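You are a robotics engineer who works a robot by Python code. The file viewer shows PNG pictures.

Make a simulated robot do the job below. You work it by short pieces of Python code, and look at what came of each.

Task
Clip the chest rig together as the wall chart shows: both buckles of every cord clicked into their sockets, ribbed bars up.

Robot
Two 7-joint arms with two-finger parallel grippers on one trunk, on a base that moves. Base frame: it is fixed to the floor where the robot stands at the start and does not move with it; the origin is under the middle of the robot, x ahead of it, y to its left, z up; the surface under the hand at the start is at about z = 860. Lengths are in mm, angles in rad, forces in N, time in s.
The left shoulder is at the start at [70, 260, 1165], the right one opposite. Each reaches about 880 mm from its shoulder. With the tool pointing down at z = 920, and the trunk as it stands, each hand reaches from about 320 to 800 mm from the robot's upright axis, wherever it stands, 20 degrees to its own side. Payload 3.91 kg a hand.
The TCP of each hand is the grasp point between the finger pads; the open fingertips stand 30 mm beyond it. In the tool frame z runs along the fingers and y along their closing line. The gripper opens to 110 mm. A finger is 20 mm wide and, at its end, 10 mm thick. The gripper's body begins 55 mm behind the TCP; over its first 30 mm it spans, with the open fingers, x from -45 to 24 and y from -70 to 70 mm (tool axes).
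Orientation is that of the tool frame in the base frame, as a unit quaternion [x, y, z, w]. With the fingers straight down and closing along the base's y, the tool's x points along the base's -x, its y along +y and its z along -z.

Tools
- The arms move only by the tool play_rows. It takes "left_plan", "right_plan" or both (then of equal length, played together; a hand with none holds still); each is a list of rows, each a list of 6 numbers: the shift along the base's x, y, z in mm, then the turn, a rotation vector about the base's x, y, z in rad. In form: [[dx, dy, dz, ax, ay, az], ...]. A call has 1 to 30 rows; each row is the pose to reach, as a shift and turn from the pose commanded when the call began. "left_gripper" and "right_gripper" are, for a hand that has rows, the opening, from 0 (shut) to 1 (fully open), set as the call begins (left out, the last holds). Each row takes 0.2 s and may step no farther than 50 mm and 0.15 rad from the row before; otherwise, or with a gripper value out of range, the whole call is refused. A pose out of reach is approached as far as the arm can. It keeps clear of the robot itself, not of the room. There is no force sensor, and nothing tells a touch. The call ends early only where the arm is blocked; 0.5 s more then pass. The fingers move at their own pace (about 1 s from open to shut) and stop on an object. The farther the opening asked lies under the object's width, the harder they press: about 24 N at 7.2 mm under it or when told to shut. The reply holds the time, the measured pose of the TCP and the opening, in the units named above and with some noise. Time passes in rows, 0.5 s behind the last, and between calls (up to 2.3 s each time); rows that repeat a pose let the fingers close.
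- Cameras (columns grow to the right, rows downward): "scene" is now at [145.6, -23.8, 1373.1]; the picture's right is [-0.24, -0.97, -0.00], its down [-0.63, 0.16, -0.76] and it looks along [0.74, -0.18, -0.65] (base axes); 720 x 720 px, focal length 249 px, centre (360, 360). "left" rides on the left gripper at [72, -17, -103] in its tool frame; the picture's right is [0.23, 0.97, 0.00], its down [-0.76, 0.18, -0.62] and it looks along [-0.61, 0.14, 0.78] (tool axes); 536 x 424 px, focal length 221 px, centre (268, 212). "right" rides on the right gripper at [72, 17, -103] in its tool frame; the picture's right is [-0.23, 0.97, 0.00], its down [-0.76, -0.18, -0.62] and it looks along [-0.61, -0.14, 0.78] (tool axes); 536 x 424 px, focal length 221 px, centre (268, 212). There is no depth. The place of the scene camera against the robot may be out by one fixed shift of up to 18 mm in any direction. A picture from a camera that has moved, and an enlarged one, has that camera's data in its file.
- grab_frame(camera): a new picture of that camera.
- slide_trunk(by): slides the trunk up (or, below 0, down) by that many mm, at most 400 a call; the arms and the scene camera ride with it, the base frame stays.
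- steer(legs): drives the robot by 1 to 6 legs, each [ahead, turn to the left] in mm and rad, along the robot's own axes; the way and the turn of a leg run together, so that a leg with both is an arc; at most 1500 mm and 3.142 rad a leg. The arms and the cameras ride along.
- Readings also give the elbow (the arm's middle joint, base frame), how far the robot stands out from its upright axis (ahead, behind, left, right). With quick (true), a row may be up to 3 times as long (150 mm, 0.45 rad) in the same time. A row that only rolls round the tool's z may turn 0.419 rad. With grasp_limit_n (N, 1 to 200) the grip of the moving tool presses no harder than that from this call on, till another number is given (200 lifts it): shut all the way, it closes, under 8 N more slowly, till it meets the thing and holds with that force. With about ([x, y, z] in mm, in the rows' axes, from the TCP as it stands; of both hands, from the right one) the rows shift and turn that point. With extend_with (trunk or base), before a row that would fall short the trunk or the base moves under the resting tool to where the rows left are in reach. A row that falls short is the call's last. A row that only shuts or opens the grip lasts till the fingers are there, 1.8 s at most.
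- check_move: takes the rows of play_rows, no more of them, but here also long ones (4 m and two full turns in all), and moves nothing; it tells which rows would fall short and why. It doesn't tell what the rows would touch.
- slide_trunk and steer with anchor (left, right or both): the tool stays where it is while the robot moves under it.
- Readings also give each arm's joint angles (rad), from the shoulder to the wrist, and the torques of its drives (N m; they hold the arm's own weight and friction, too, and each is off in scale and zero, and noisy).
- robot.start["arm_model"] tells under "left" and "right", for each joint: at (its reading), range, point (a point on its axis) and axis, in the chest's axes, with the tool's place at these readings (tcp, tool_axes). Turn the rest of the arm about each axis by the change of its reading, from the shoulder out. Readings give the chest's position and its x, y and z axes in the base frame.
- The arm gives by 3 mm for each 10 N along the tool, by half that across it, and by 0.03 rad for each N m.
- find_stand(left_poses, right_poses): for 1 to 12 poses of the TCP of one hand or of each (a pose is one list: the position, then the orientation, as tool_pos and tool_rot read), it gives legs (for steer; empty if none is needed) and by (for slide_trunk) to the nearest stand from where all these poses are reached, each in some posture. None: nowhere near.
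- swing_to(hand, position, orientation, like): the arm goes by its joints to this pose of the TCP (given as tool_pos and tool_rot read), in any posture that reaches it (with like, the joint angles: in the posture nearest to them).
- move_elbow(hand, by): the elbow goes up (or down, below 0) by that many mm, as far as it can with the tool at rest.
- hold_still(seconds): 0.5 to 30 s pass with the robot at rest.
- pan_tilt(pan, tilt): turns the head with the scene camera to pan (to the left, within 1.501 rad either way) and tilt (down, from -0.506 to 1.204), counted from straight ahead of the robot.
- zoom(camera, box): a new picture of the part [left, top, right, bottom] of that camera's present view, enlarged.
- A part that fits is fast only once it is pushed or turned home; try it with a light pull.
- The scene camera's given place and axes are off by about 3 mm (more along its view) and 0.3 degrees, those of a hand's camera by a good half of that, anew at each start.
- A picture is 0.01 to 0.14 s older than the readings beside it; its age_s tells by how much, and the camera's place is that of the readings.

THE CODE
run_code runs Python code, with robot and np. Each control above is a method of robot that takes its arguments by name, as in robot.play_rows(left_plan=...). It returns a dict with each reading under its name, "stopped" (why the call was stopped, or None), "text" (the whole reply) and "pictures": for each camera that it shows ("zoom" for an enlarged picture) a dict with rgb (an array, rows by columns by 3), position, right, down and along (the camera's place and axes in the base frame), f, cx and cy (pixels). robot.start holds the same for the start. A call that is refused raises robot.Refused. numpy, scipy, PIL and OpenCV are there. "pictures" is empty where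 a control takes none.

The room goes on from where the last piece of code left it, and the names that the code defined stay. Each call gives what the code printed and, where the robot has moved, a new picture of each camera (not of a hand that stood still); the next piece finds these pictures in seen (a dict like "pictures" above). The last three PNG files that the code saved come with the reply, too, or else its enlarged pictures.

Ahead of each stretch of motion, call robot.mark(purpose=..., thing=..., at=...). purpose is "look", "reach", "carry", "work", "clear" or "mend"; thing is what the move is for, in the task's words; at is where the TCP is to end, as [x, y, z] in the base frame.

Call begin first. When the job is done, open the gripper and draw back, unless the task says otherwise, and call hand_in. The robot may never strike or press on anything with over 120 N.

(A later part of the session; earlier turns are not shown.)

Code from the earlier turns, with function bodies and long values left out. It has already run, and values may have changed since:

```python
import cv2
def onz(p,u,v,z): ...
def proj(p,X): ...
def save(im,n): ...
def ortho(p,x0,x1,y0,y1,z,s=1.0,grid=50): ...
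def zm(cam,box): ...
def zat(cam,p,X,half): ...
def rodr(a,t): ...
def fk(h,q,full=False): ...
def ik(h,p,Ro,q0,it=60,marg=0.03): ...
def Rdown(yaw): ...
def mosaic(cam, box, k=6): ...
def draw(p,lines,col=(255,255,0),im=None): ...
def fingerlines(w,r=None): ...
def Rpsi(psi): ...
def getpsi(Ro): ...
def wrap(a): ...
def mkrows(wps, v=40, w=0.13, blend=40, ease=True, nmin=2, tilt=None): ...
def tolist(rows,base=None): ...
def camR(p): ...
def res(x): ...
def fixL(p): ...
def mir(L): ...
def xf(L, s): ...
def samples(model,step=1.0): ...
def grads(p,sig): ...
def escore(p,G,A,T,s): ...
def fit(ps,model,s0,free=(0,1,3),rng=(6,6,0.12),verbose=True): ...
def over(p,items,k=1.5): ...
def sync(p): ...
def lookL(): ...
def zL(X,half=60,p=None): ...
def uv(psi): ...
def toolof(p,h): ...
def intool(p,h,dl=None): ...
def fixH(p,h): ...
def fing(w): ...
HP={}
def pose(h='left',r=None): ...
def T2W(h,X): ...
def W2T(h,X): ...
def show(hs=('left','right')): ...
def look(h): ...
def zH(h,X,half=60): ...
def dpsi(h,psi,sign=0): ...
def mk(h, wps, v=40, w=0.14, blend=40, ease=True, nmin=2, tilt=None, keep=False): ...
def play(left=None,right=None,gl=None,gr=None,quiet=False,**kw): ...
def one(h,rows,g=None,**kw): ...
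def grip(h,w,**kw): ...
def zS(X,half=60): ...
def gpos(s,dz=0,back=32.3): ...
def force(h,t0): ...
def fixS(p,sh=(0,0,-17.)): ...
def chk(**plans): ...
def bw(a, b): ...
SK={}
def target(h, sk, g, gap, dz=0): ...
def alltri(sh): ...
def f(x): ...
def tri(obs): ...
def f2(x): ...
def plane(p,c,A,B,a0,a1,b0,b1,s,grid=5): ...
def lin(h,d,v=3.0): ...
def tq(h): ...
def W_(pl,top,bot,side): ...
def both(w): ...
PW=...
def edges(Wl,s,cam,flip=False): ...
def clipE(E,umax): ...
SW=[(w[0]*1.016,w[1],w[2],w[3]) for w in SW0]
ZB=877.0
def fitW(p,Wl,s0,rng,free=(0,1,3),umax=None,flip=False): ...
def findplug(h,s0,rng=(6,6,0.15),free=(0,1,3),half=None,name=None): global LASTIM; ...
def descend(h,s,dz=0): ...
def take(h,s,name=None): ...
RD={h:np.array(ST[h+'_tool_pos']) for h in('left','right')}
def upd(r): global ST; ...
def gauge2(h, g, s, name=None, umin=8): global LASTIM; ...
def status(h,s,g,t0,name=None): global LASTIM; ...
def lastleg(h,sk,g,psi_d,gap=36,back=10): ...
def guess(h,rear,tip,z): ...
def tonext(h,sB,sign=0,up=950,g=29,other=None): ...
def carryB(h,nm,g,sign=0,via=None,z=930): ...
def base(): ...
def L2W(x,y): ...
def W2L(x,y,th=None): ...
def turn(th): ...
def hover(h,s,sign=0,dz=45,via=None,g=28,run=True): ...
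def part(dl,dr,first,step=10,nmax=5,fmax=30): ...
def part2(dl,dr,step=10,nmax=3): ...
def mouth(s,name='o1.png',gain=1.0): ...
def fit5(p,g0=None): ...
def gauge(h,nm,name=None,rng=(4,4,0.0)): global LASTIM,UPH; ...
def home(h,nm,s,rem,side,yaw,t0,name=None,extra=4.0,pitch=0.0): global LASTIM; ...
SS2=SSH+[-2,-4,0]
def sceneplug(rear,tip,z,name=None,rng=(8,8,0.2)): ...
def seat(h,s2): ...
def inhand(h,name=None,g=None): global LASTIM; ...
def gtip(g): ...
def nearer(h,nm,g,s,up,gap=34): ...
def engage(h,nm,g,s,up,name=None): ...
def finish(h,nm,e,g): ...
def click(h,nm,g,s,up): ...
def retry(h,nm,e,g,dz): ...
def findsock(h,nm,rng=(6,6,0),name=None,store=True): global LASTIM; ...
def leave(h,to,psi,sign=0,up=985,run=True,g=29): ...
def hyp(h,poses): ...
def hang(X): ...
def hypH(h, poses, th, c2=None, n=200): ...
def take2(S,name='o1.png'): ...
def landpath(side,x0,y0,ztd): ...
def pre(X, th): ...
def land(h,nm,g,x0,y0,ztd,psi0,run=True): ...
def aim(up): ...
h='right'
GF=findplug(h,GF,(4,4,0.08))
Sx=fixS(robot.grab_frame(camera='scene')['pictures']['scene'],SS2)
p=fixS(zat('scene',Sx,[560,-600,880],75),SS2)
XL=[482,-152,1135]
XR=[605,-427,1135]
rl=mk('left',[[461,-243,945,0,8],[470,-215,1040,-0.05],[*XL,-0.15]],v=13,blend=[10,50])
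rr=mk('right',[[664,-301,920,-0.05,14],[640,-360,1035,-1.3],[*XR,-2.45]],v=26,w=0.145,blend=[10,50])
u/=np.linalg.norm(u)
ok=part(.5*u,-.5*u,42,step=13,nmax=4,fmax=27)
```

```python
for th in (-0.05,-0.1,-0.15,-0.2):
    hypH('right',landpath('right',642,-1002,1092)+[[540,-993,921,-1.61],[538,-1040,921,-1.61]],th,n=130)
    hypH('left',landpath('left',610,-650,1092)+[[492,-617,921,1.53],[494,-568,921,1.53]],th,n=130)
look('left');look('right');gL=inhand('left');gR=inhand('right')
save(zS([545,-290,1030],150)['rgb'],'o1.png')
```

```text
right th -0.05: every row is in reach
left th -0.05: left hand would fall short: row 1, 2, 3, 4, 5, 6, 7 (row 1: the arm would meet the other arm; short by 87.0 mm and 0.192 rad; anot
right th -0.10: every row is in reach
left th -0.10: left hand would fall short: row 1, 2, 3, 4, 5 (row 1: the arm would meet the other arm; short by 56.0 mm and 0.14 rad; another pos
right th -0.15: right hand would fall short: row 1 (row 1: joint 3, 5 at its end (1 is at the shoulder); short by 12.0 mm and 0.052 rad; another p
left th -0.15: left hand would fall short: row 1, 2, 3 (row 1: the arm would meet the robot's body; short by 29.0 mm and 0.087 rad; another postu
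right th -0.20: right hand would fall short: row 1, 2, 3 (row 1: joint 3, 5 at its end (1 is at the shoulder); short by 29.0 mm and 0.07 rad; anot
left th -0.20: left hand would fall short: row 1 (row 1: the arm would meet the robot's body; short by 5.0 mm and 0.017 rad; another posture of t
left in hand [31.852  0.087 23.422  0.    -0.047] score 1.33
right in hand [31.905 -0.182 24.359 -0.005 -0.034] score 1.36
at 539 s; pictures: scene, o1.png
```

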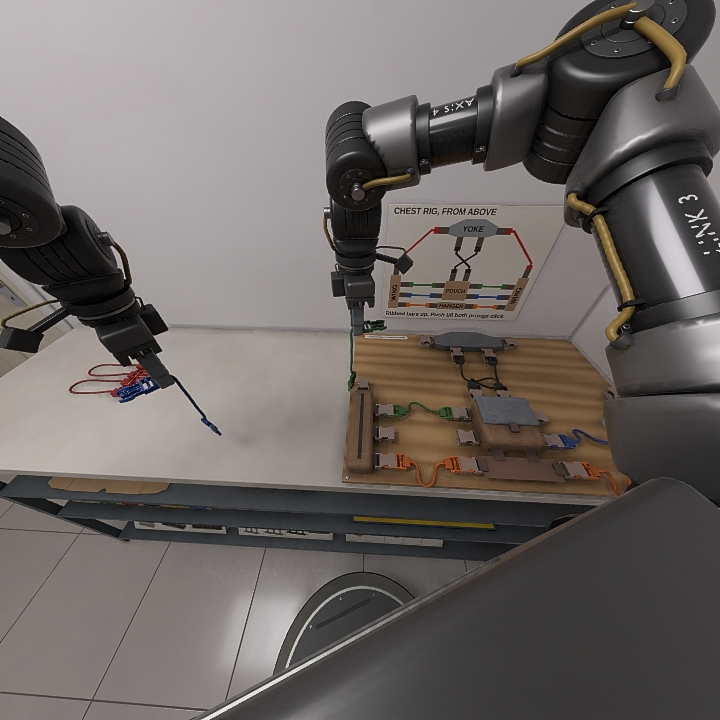

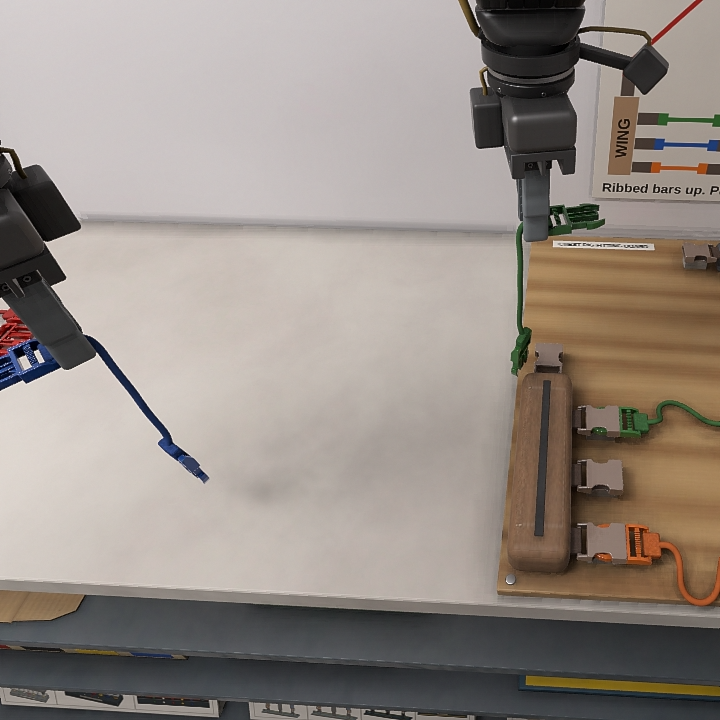

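```python
robot.mark(purpose='carry',thing='green cord to the right corridor',at=[644,-1002,1128])
turn(-0.06);h='right';d=dpsi(h,-2.64)
rr=mk(h,[[672,-790,1142,d*0.4],[660,-930,1138,d*0.85],[644,-1002,1128,d,14]],v=20,w=0.08,blend=[60,50])
if chk(right=rr):
    one(h,rr);look(h)
    save(hang(pose(h)[0][:2]+13*uv(0.5)[0][:2]),'o1.png')
```

```text
base (array([  46.4, -472.8]), np.float64(-0.05923736549470542)) None
22 every row is in reach
t 549.3
R [  645.2 -1002.6  1128.8] psi -2.640 tilt [-0.001  0.006] w 20.9 q [ 2.05  0.45 -2.58  0.71 -1.41  0.86  1.11] tq [23.3 -5.   2.7 -4.3 -0.   0.1 -0.1] elb [ 413. -904. 1371.]
at 550 s; pictures: scene, right, left, o1.png
```

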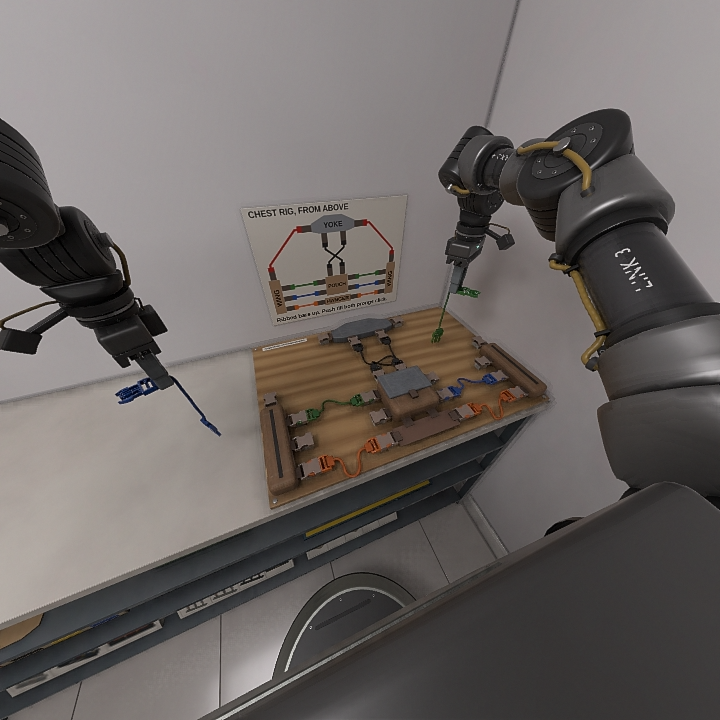

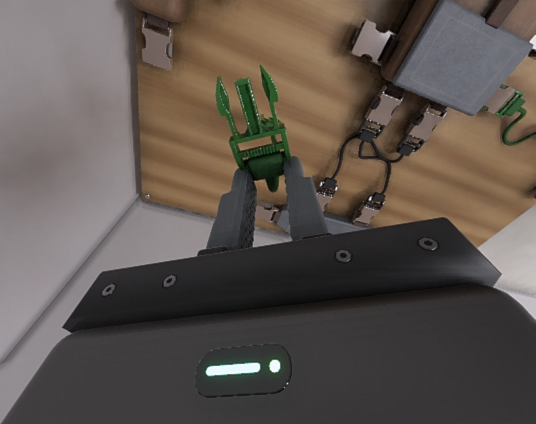

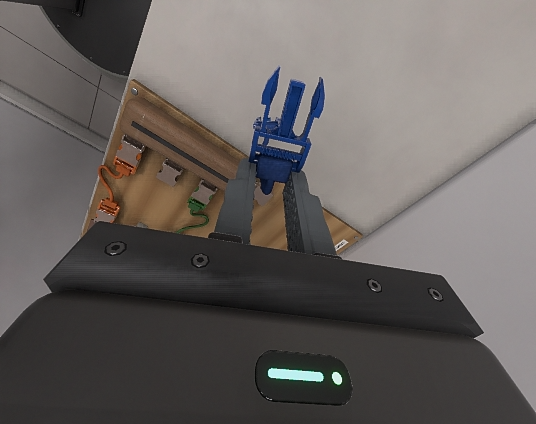

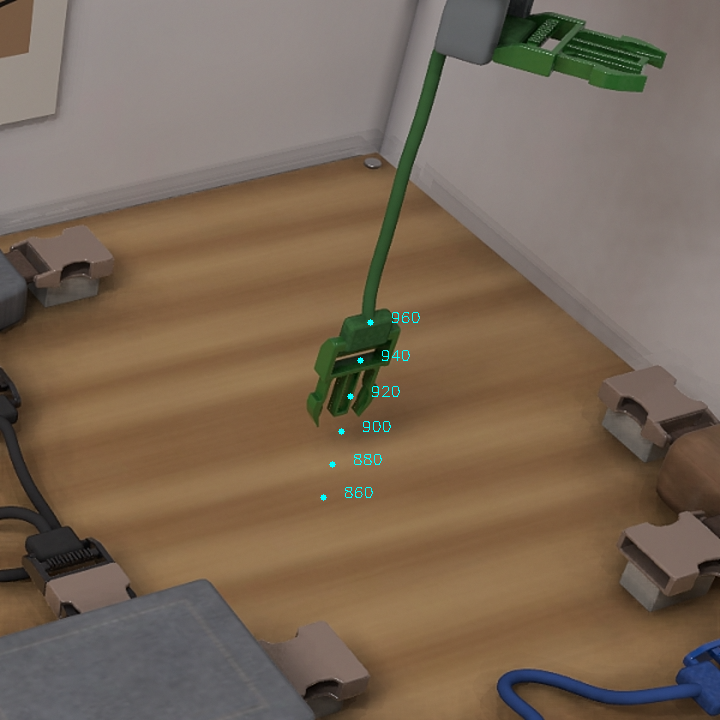

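```python
h='right';look(h)
a=hang(pose(h)[0][:2]+13*uv(0.5)[0][:2]);b=zH(h,T2W(h,[-10,0,190]),25)['rgb'];save(np.hstack([a,cv2.resize(b,(910,720))]),'o1.png')
findsock(h,'YSR',(10,10,0),store=False);im1=LASTIM;findsock(h,'WTR',store=False);save(np.hstack([im1,LASTIM]),'o2.png')
pc=zH(h,[900,-1215,900],45);pc2=zH(h,[905,-1220,1060],60);save(np.hstack([cv2.resize(pc['rgb'],None,fx=1.6,fy=1.6),cv2.resize(pc2['rgb'],None,fx=1.6,fy=1.6)]),'o3.png')
Sx=fixS(robot.grab_frame(camera='scene')['pictures']['scene'],SS2)
p=fixS(zat('scene',Sx,SK['YSR'][:3],24),SS2);print('scene YSR',fitW(p,SW,SK['YSR'],(10,10,0),(0,1))[::2])
```

```text
YSR [ 835.679 -978.699  893.5      1.529] 0.91
WTR [  640.369 -1153.432   893.5       3.104] 0.90
scene YSR (array([ 834.36 , -977.812,  893.5  ,    1.525,    0.   ,    0.   ]), np.float64(0.6214967676815403))
at 550 s; pictures: o1.png, o2.png, o3.png
```

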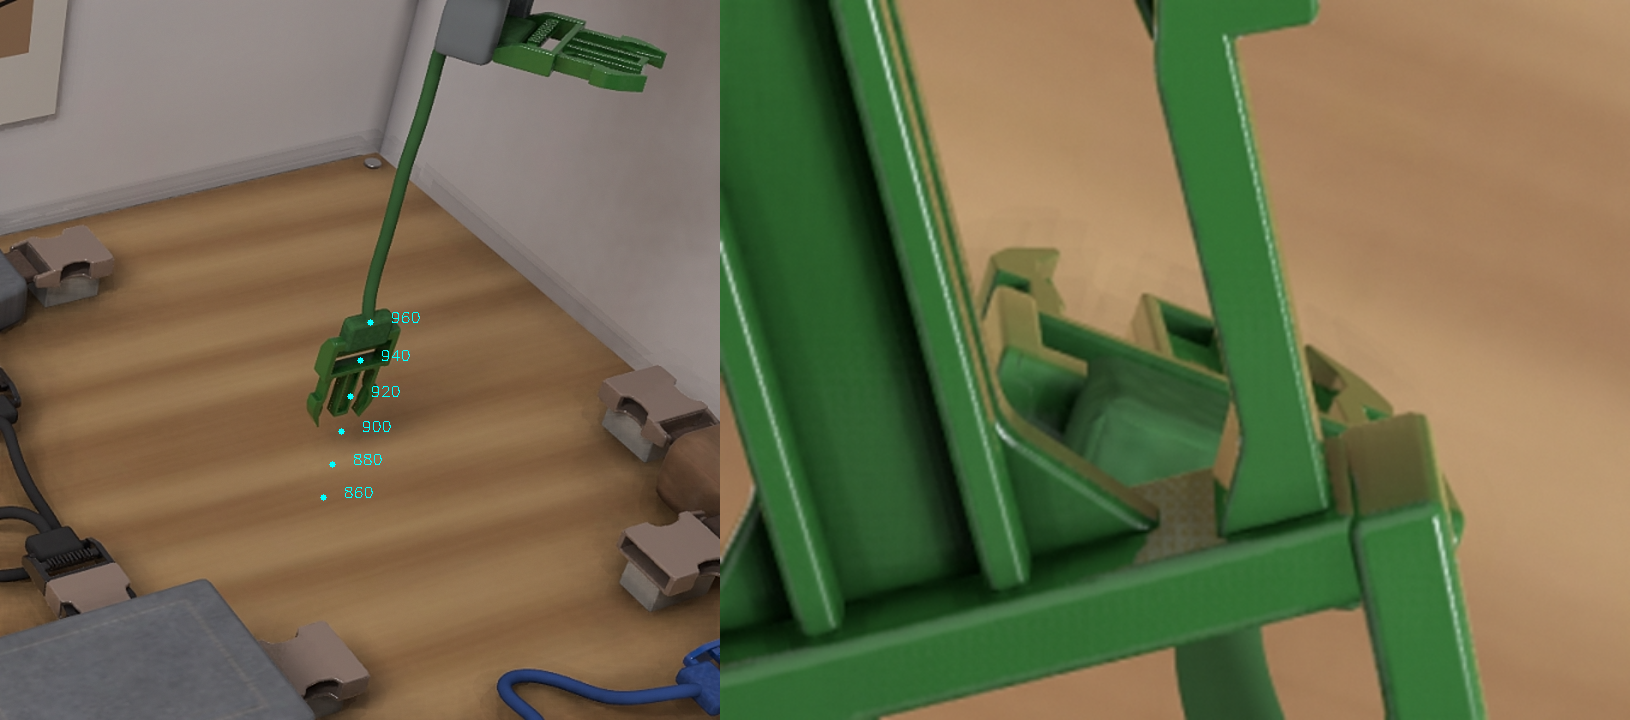

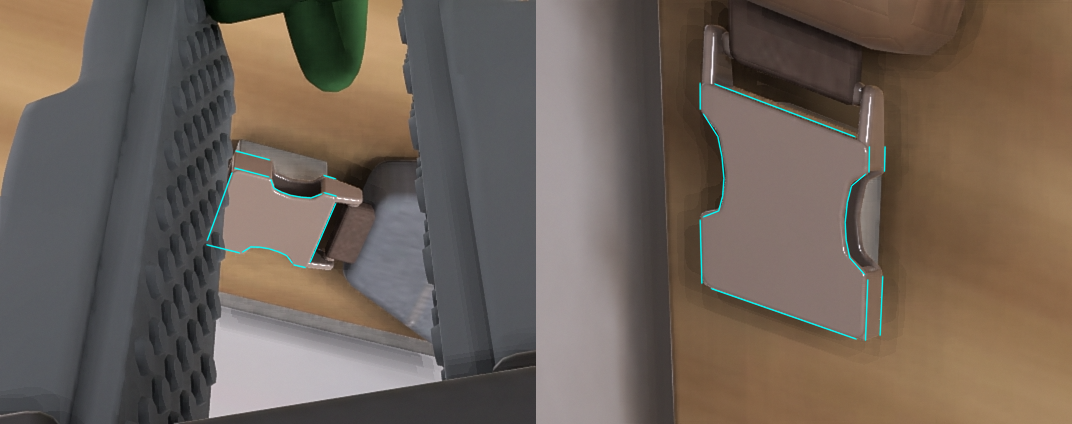

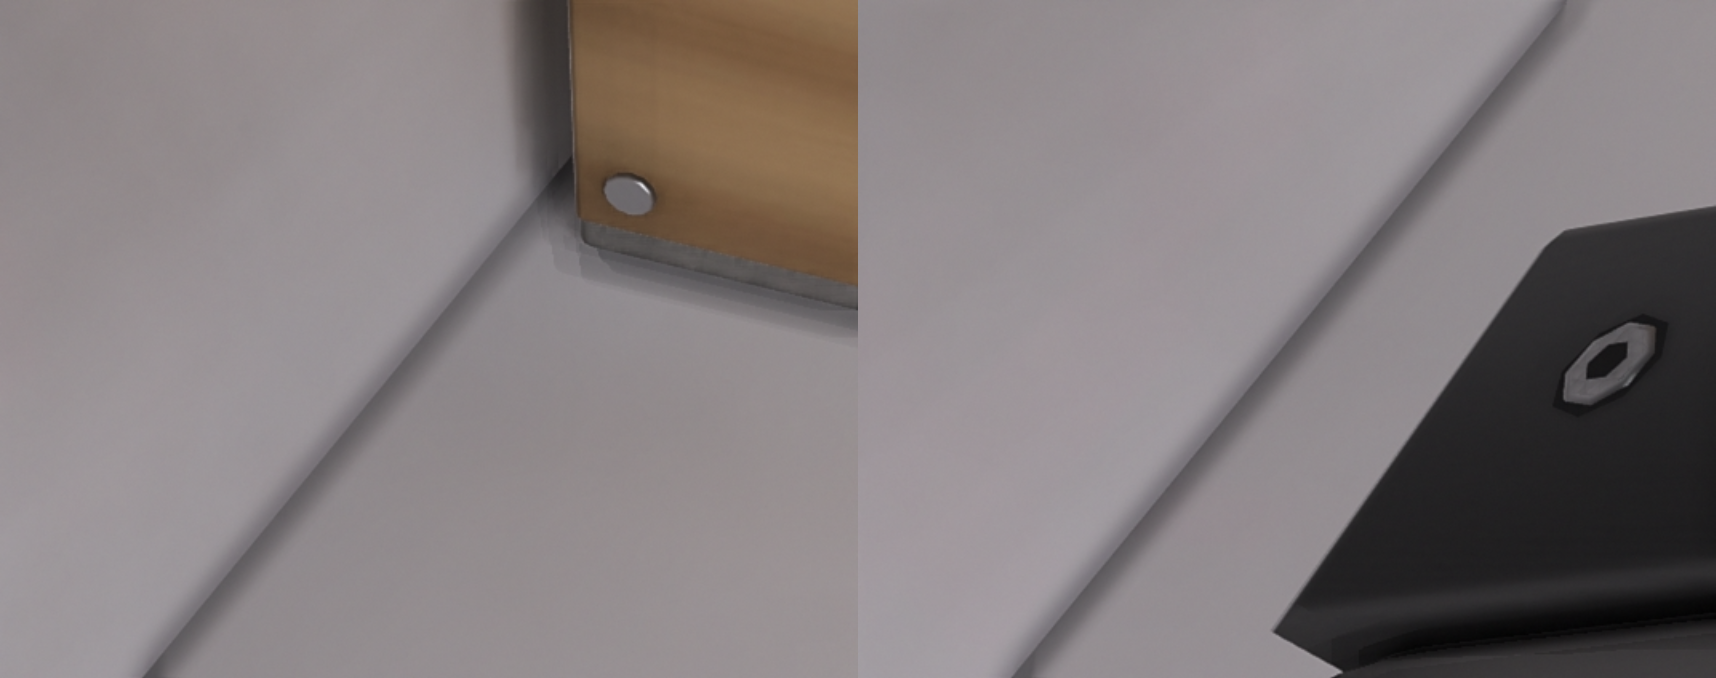

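```python
RAYS=[(np.array([168.5,-554]),-0.7336)]
cam=np.array(pc['position'])
for p_,px in ((pc,(570/1.6,157/1.6)),(pc,(146/1.6,677/1.6)),(pc2,((1562-858)/1.6,4/1.6)),(pc2,((1016-858)/1.6,677/1.6))):
    d=np.array(p_['along'])+(px[0]-p_['cx'])/p_['f']*np.array(p_['right'])+(px[1]-p_['cy'])/p_['f']*np.array(p_['down']);b=np.arctan2(d[1],d[0])
    A=np.array([[np.cos(b),-np.cos(-0.7336)],[np.sin(b),-np.sin(-0.7336)]]);t=np.linalg.solve(A,np.array([168.5,-554])-cam[:2]);print(cam,b,cam[:2]+t[0]*np.array([np.cos(b),np.sin(b)]))
print('board corner',onz(pc,578/1.6,216/1.6,872),'table corner',onz(pc,583/1.6,243/1.6,860))
SK['YSR'][:2]=[835.2,-978.4]
h='right';gR=inhand(h)
land(h,'WR3',gR,645,-1002,1092,-2.64)
g_,s_,tip=gauge(h,'WR3','o1.png');u2=gauge2(h,g_,s_,'o2.png')
save(zS([590,-1000,885],55)['rgb'],'o3.png')
```

```text
[  574.391 -1024.169  1232.297] -0.5330217436209128 [  909.257 -1221.734]
[  574.391 -1024.169  1232.297] -0.5325557604277615 [  908.583 -1221.127]
[  574.391 -1024.169  1232.297] -0.5345557679350155 [  911.497 -1223.754]
[  574.391 -1024.169  1232.297] -0.5327078829096412 [  908.802 -1221.325]
board corner [  884.057 -1197.44    872.   ] table corner [  901.637 -1202.668   860.   ]
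right in hand [31.822 -0.401 24.715 -0.011 -0.036] score 1.05
27 every row is in reach
t 555.9
R [ 540.5 -999.9  918.1] psi -1.622 tilt [-0.004 -0.007] w 20.9 q [ 1.79  0.95 -2.16  1.47 -1.17  0.18  0.51] tq [18.2 -4.2  6.8 -0.2  0.1 -0.  -0. ] elb [  323. -1044.  1269.]
WR3: g [31.927 -0.176 24.329  0.007 -0.035] (1.07) | socket [  538.4 -1070. ] (0.68, yaw 0.000) z by size 893.5 | tip along -8.0 side -3.3 UP 0.5 yaw -0.019 | tcp z 917.6/918.1
   scene: socket score 0.67 shift [-2.4 -6.4], prongs up 0.7 (score 0.51, median 0.37)
at 556 s; pictures: scene, right, o1.png, o2.png, o3.png
```

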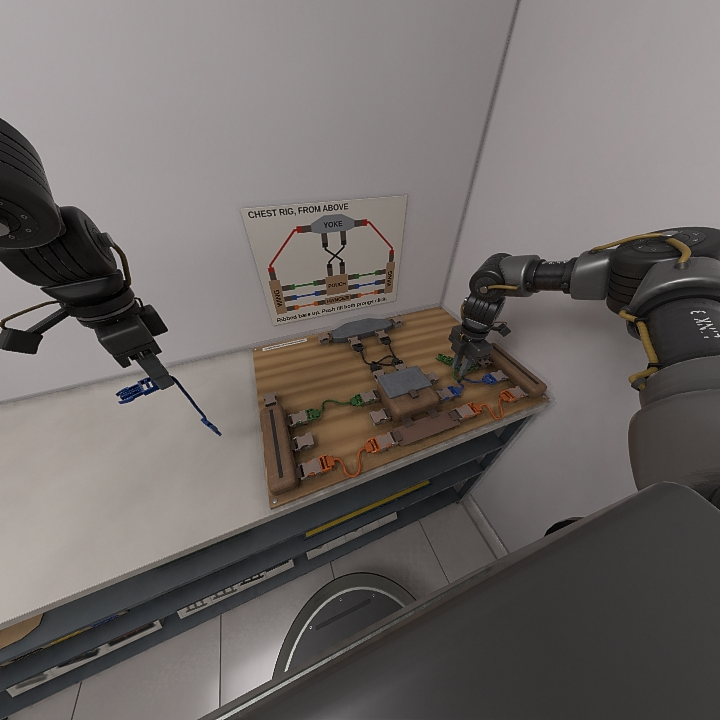

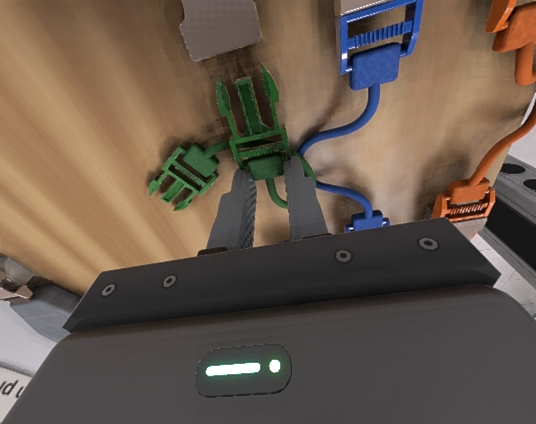

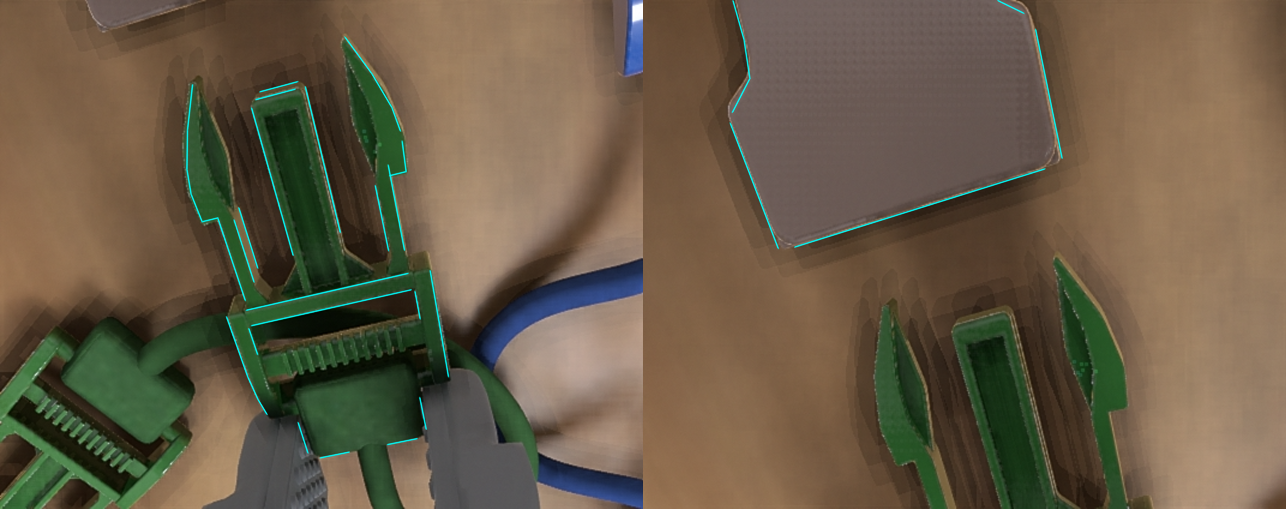

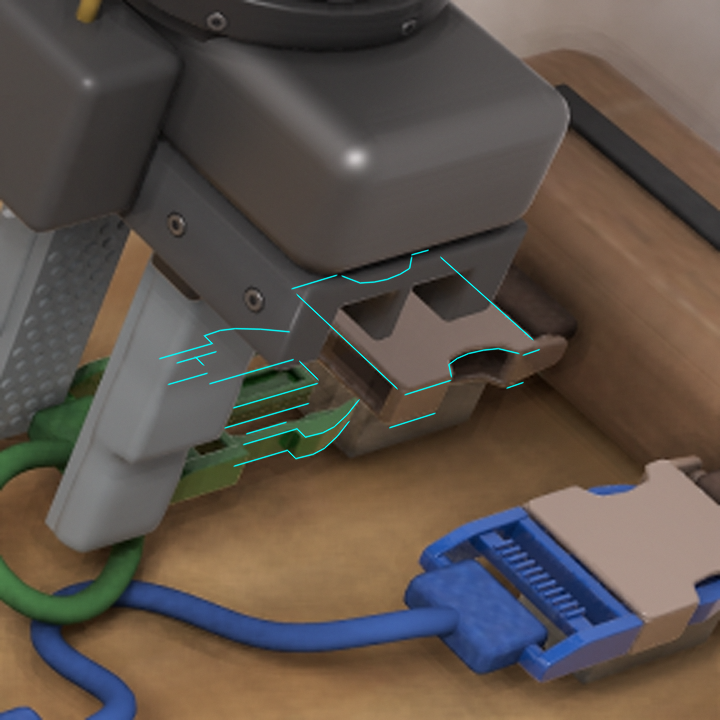

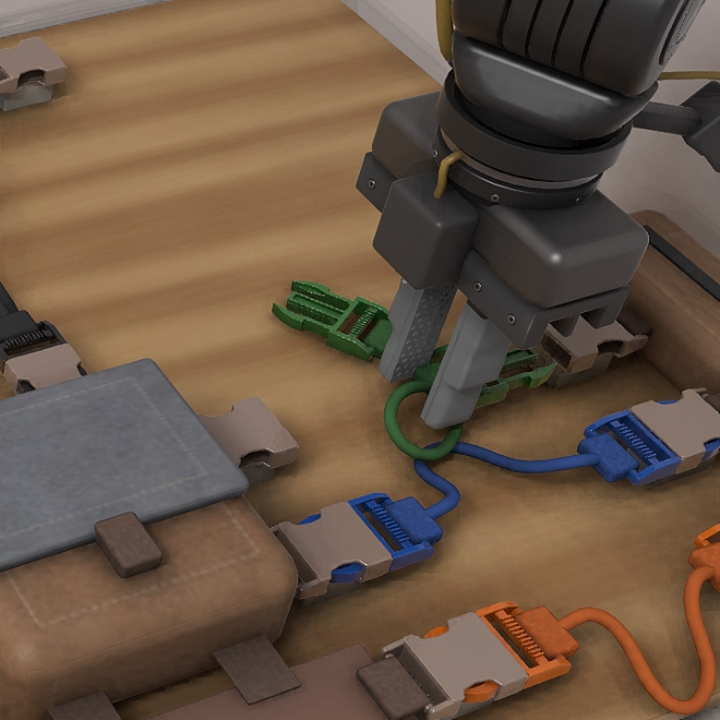

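```python
e=click('right','WR3',g_,s_,aim(0.6))
```

```text
left to go 30.8 side 0.9 yaw 0.003 force along 7.1 up 1.6 tcp z 915.6/916.0
BLOCKED
WR3: g [31.99  -0.13  24.138  0.006 -0.032] (1.11) | socket [  538.7 -1070.2] (0.75, yaw -0.001) z by size 892.7 | tip along 0.2 side 1.0 UP -1.0 yaw 0.002 | tcp z 915.6/916.0
   scene: socket score 0.60 shift [-2.6 -6.5], prongs up -1.5 (score 0.49, median 0.34)
at 557 s; pictures: scene, right, o1.png, o2.png, o3.png
```

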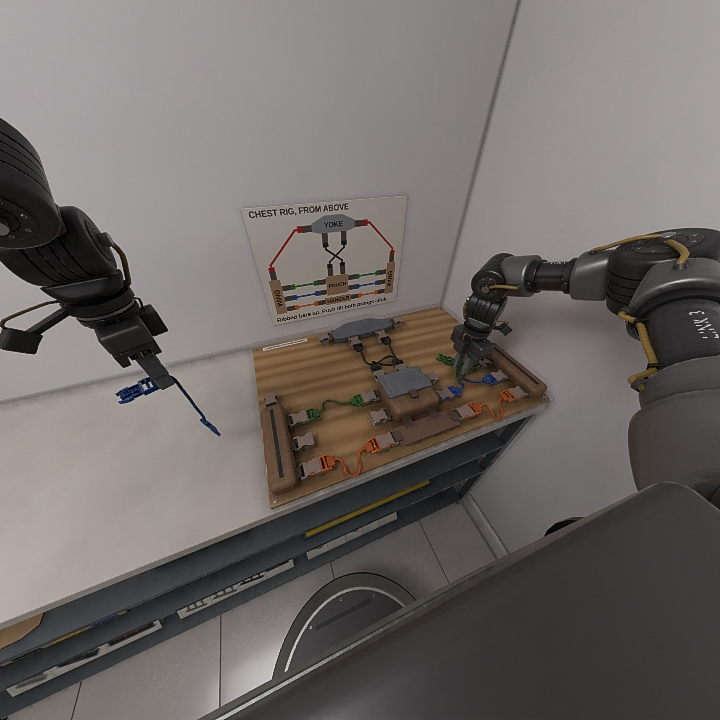

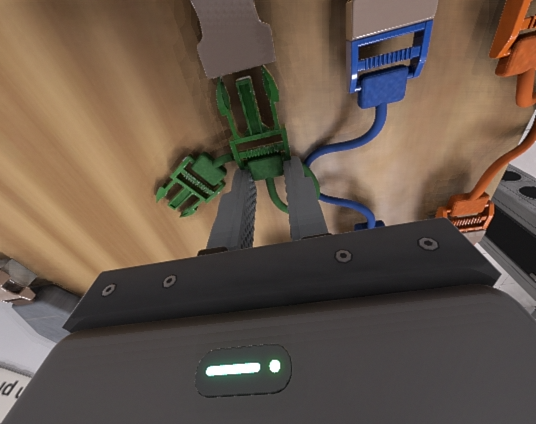

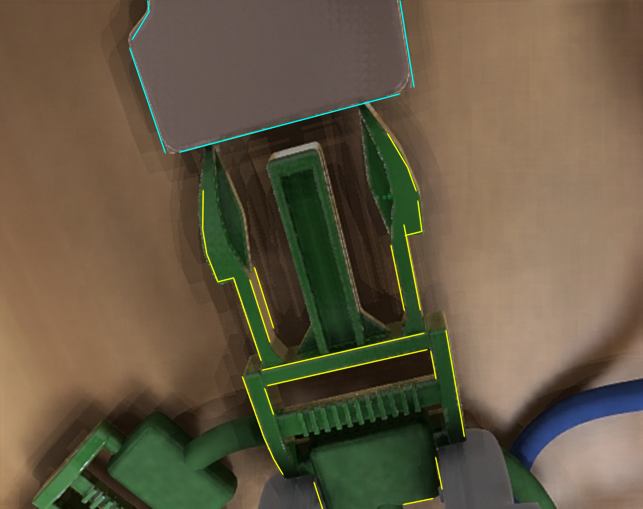

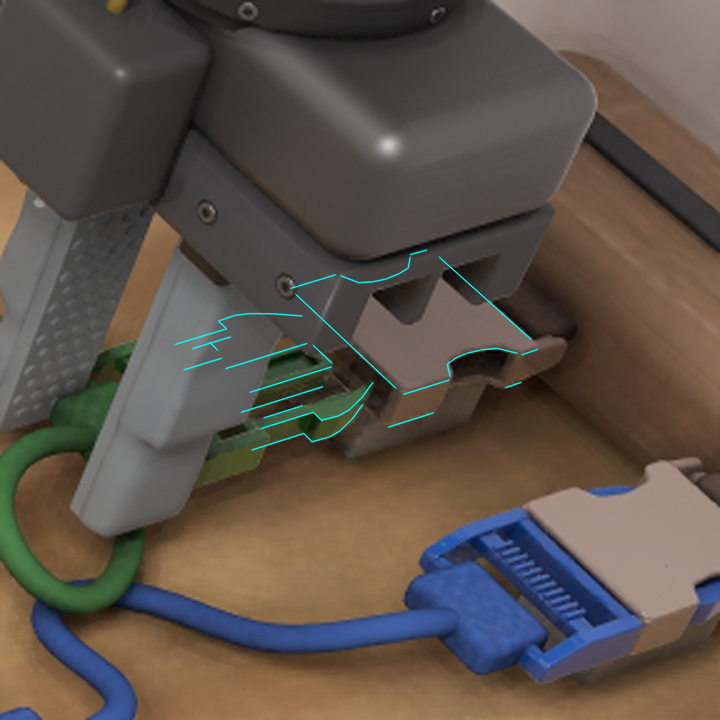

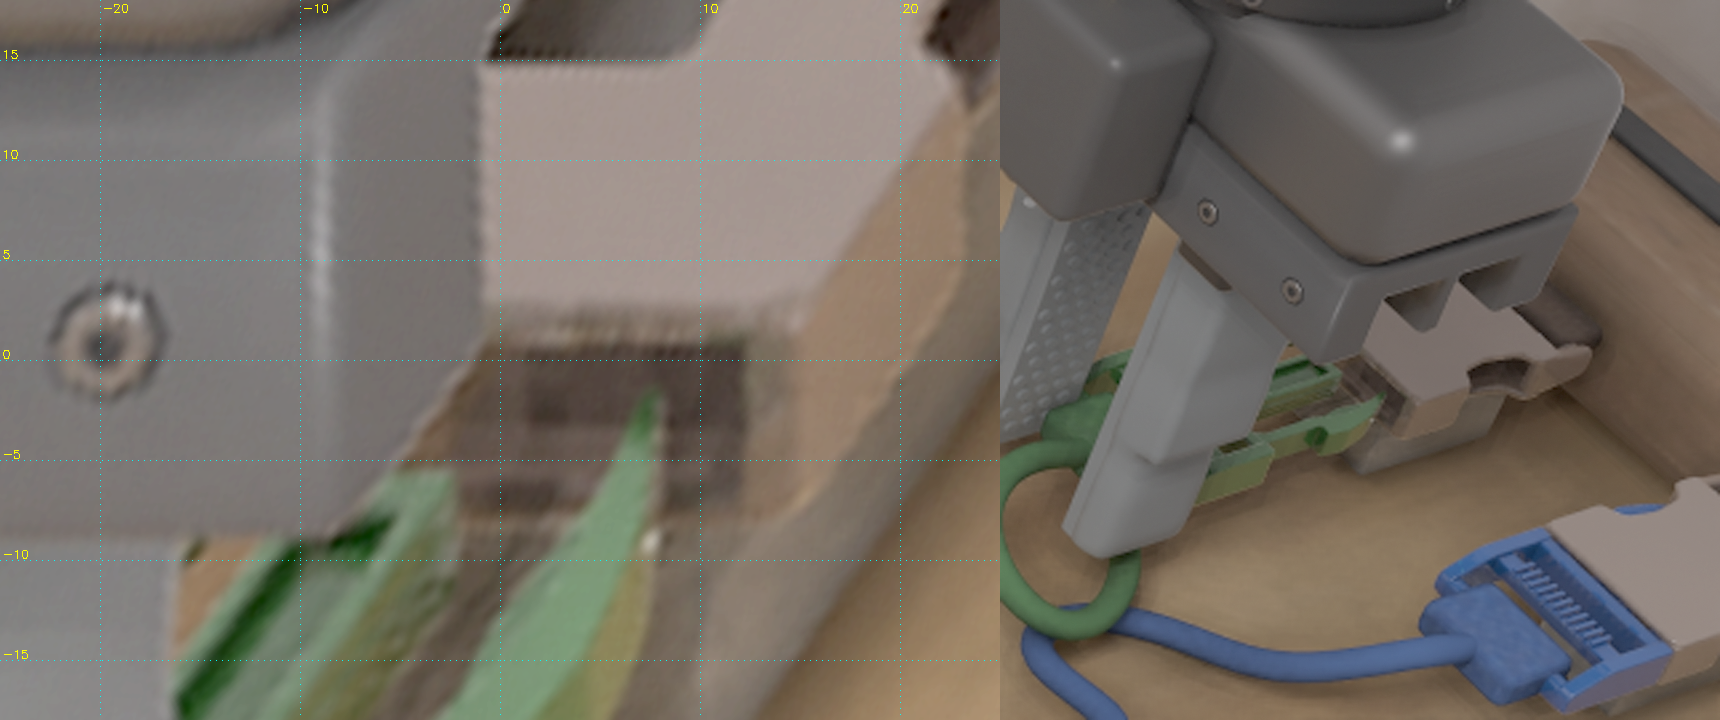

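```python
e=retry('right','WR3',e,g_,1.4)
```

```text
left to go 27.8 side -0.8 yaw 0.006 force along 2.3 up 3.2 tcp z 917.8/918.7
   WR3: press 12.7 N, pull -1.5 N, came back 0.3 mm; tcp z 918.6
at 561 s; pictures: scene, right, o1.png
```

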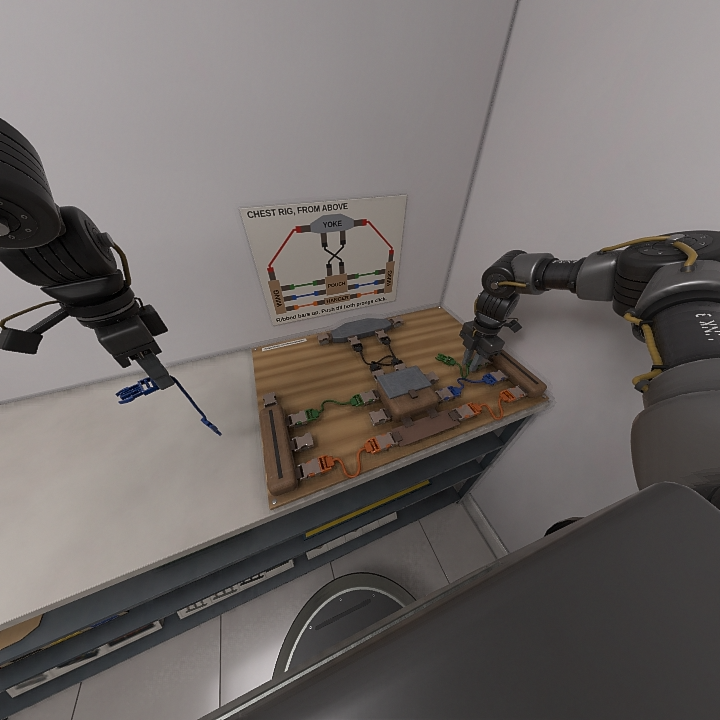

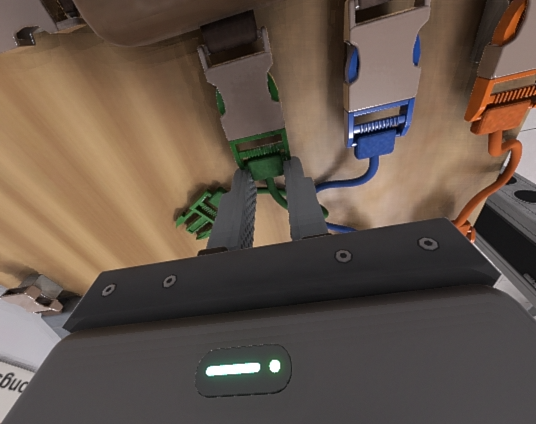

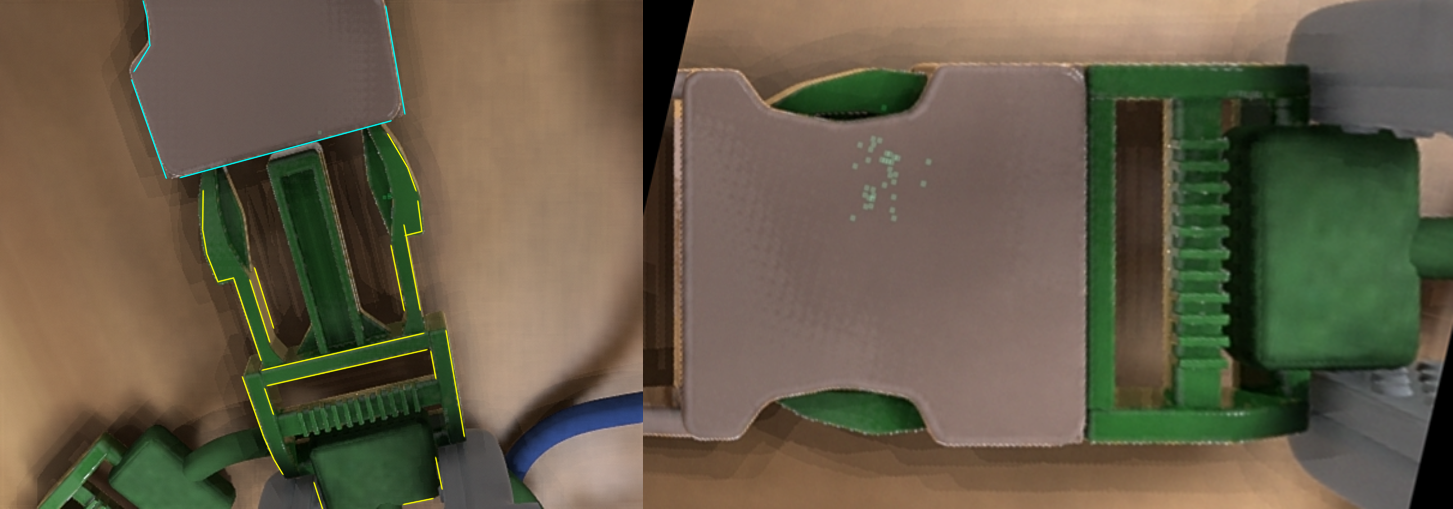

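```python
h='right';look(h)
s0=guess(h,(225,190),(186,229),ZB);print(s0)
sB=findplug(h,s0,(10,10,0.3),name='o2.png')
Sx=fixS(robot.grab_frame(camera='scene')['pictures']['scene'],SS2)
p=fixS(zat('scene',Sx,sB[:3],30),SS2);s,E,sc=fitW(p,PW,sB,(8,8,0.2));print(s[:4],sc);save(over(p,[(E,s)],1),'o1.png')
save(ortho(HP[h],480,680,-1080,-940,ZB+3,5),'o3.png')
```

```text
length 56.69140179141234
[  602.7   -1016.329   877.        0.537]
buckle [  604.104 -1008.681   877.        0.461] score 0.70 | free: z 876.5 pitch -0.04 roll -0.00 score 0.75
[  603.518 -1004.584   877.        0.529] 0.8465511321317853
at 561 s; pictures: o2.png, o1.png, o3.png
```

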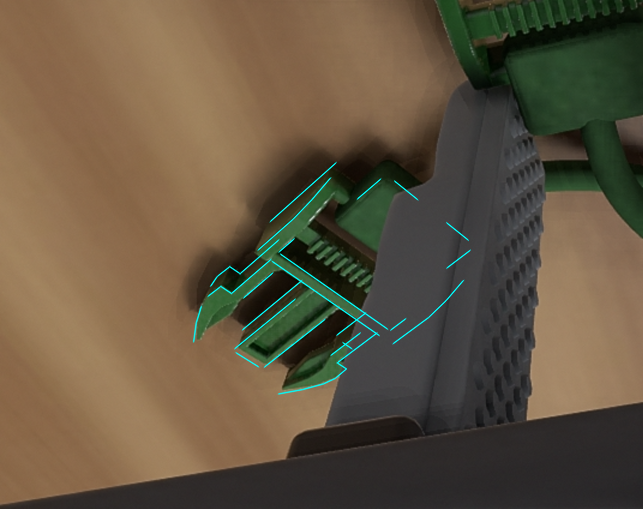

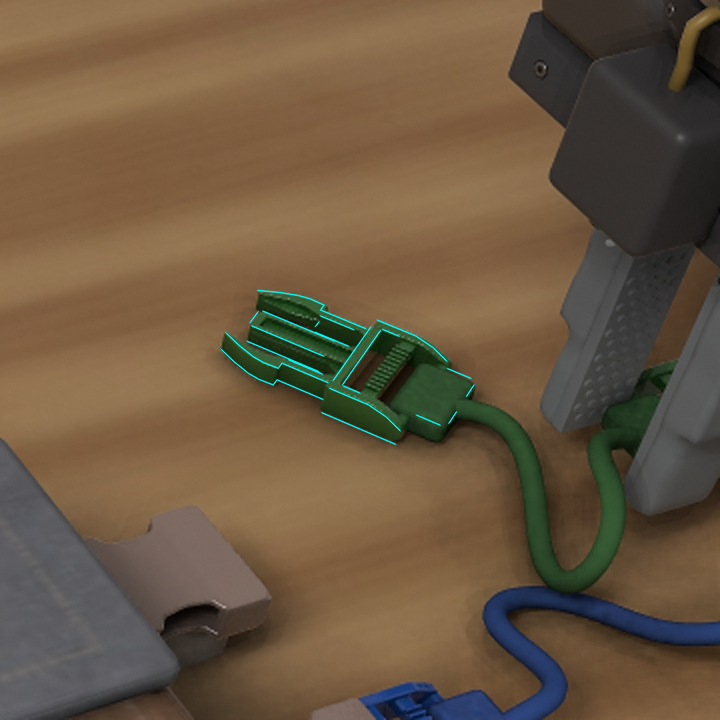

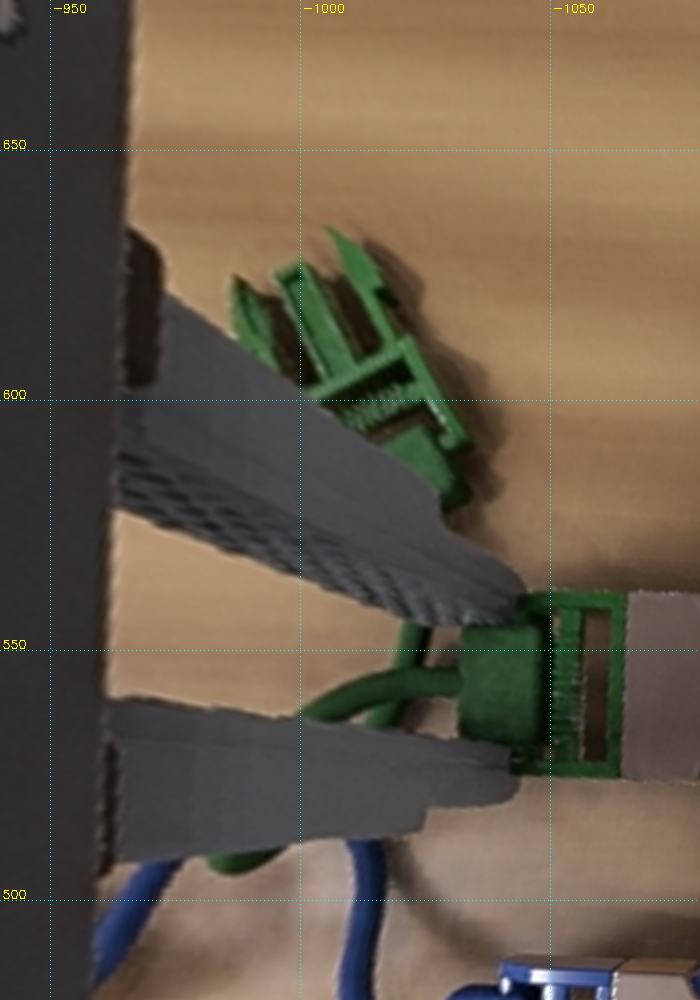

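```python
h='right';sB=np.array([604,-1007.5,ZB,0.5])
robot.mark(purpose='reach',thing='second buckle of the green cord',at=list(gpos(sB)))
tonext(h,sB,sign=1)
sB=findplug(h,sB,(5,5,0.12),name='o3.png')
gR=take(h,sB,'o1.png');show()
```

```text
19 every row is in reach
t 566.6
R [  574.6 -1024.3   947. ] psi 0.503 tilt [-0.    -0.006] w 28.9 q [ 1.84  0.85 -2.24  1.25 -1.18  0.31 -1.72] tq [19.3 -3.5  6.4 -1.7  0.  -0.1  0. ] elb [  347. -1020.  1287.]
buckle [  604.416 -1005.918   877.        0.484] score 0.97 | free: z 877.8 pitch -0.03 roll -0.03 score 1.00
at bottom, buckle in tool [35.24  -0.076 26.722] dpsi -0.003 z 903.73 score 1.04
gripped w 21.0
right in hand [33.094  0.544 26.494  0.017  0.02 ] score 1.05
grip z 27.710000000000036
L [ 575.6 -331.6 1133.7] psi 1.946 tilt [ 0.002 -0.001] w 21.2 q [ 2.23  0.35 -2.06  1.77 -1.21  0.56  1.8 ] tq [23.1  0.7  4.5 -6.  -0.3 -0.4 -0.2] elb [ 432. -134. 1445.]
R [  576.7 -1020.5   904.7] psi 0.486 tilt [ 0.002 -0.002] w 21.0 q [ 1.74  0.85 -2.2   1.22 -1.13  0.27 -1.71] tq [19.9 -3.4  6.3 -1.4  0.1  0.  -0. ] elb [  352. -1019.  1255.]
at 570 s; pictures: scene, right, o3.png, o1.png
```

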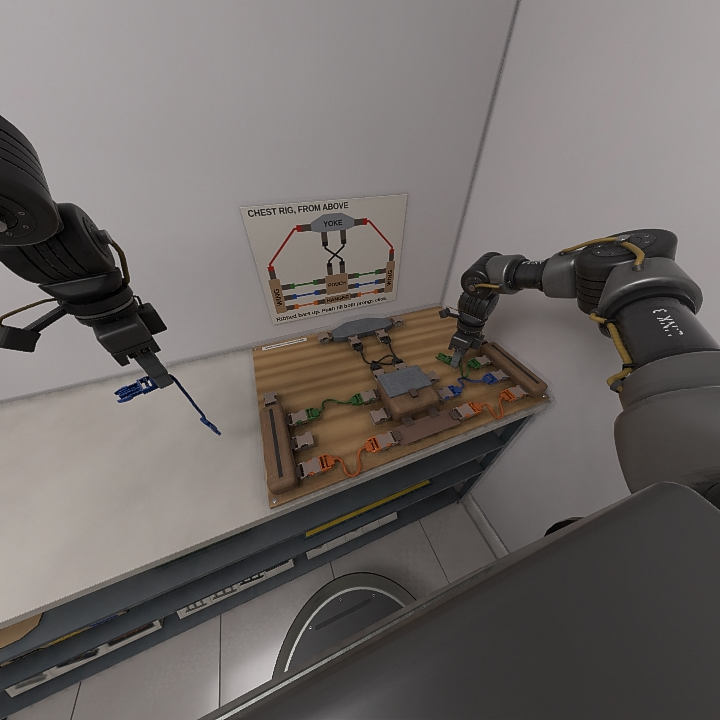

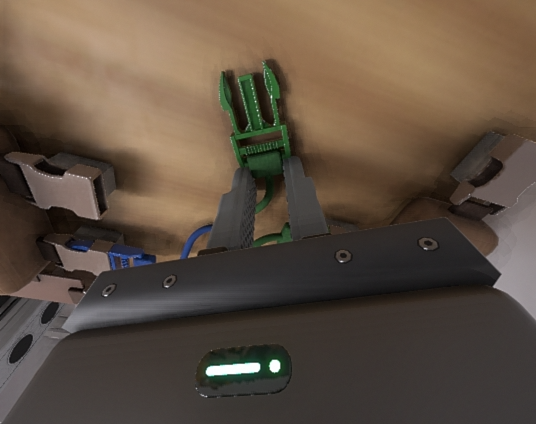

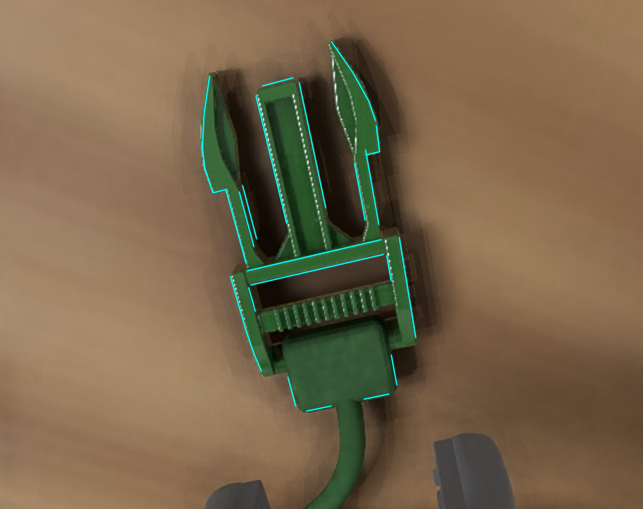

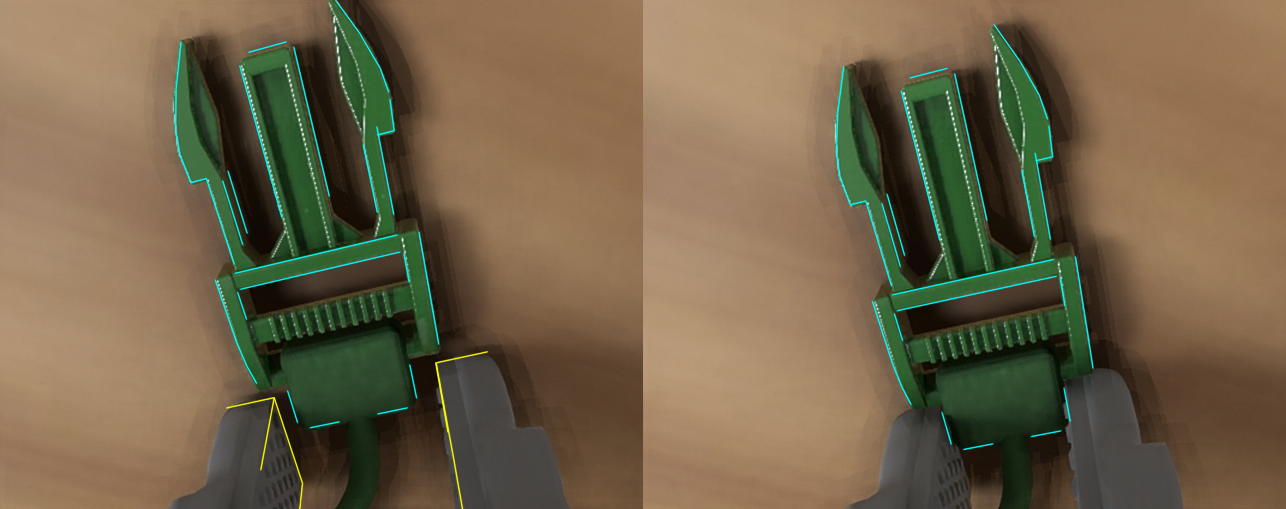

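```python
h='right';SK['PR3'][:2]=[543.6,-920.4];carryB(h,'PR3',gtip(gR),sign=1,via=[566,-1000])
g_,s_,tip=gauge(h,'PR3','o1.png');u2=gauge2(h,g_,s_,'o2.png')
```

```text
14 every row is in reach
t 573.0
R [ 539.9 -991.3  920.3] psi 1.548 tilt [-0.001  0.004] w 21.0 q [ 1.83  0.92 -2.24  1.51 -1.12  0.19 -2.6 ] tq [18.2 -4.   6.5 -1.2  0.   0.1 -0.1] elb [  330. -1033.  1282.]
PR3: g [32.845  0.603 27.146  0.032  0.033] (0.96) | socket [ 545.6 -919.6] (0.65, yaw -0.020) z by size 892.1 | tip along -5.8 side 2.2 UP -1.5 yaw -0.021 | tcp z 919.0/920.3
   scene: socket score 0.69 shift [-1.7 -3.4], prongs up -2.1 (score 0.71, median 0.45)
at 573 s; pictures: scene, right, o1.png, o2.png
```

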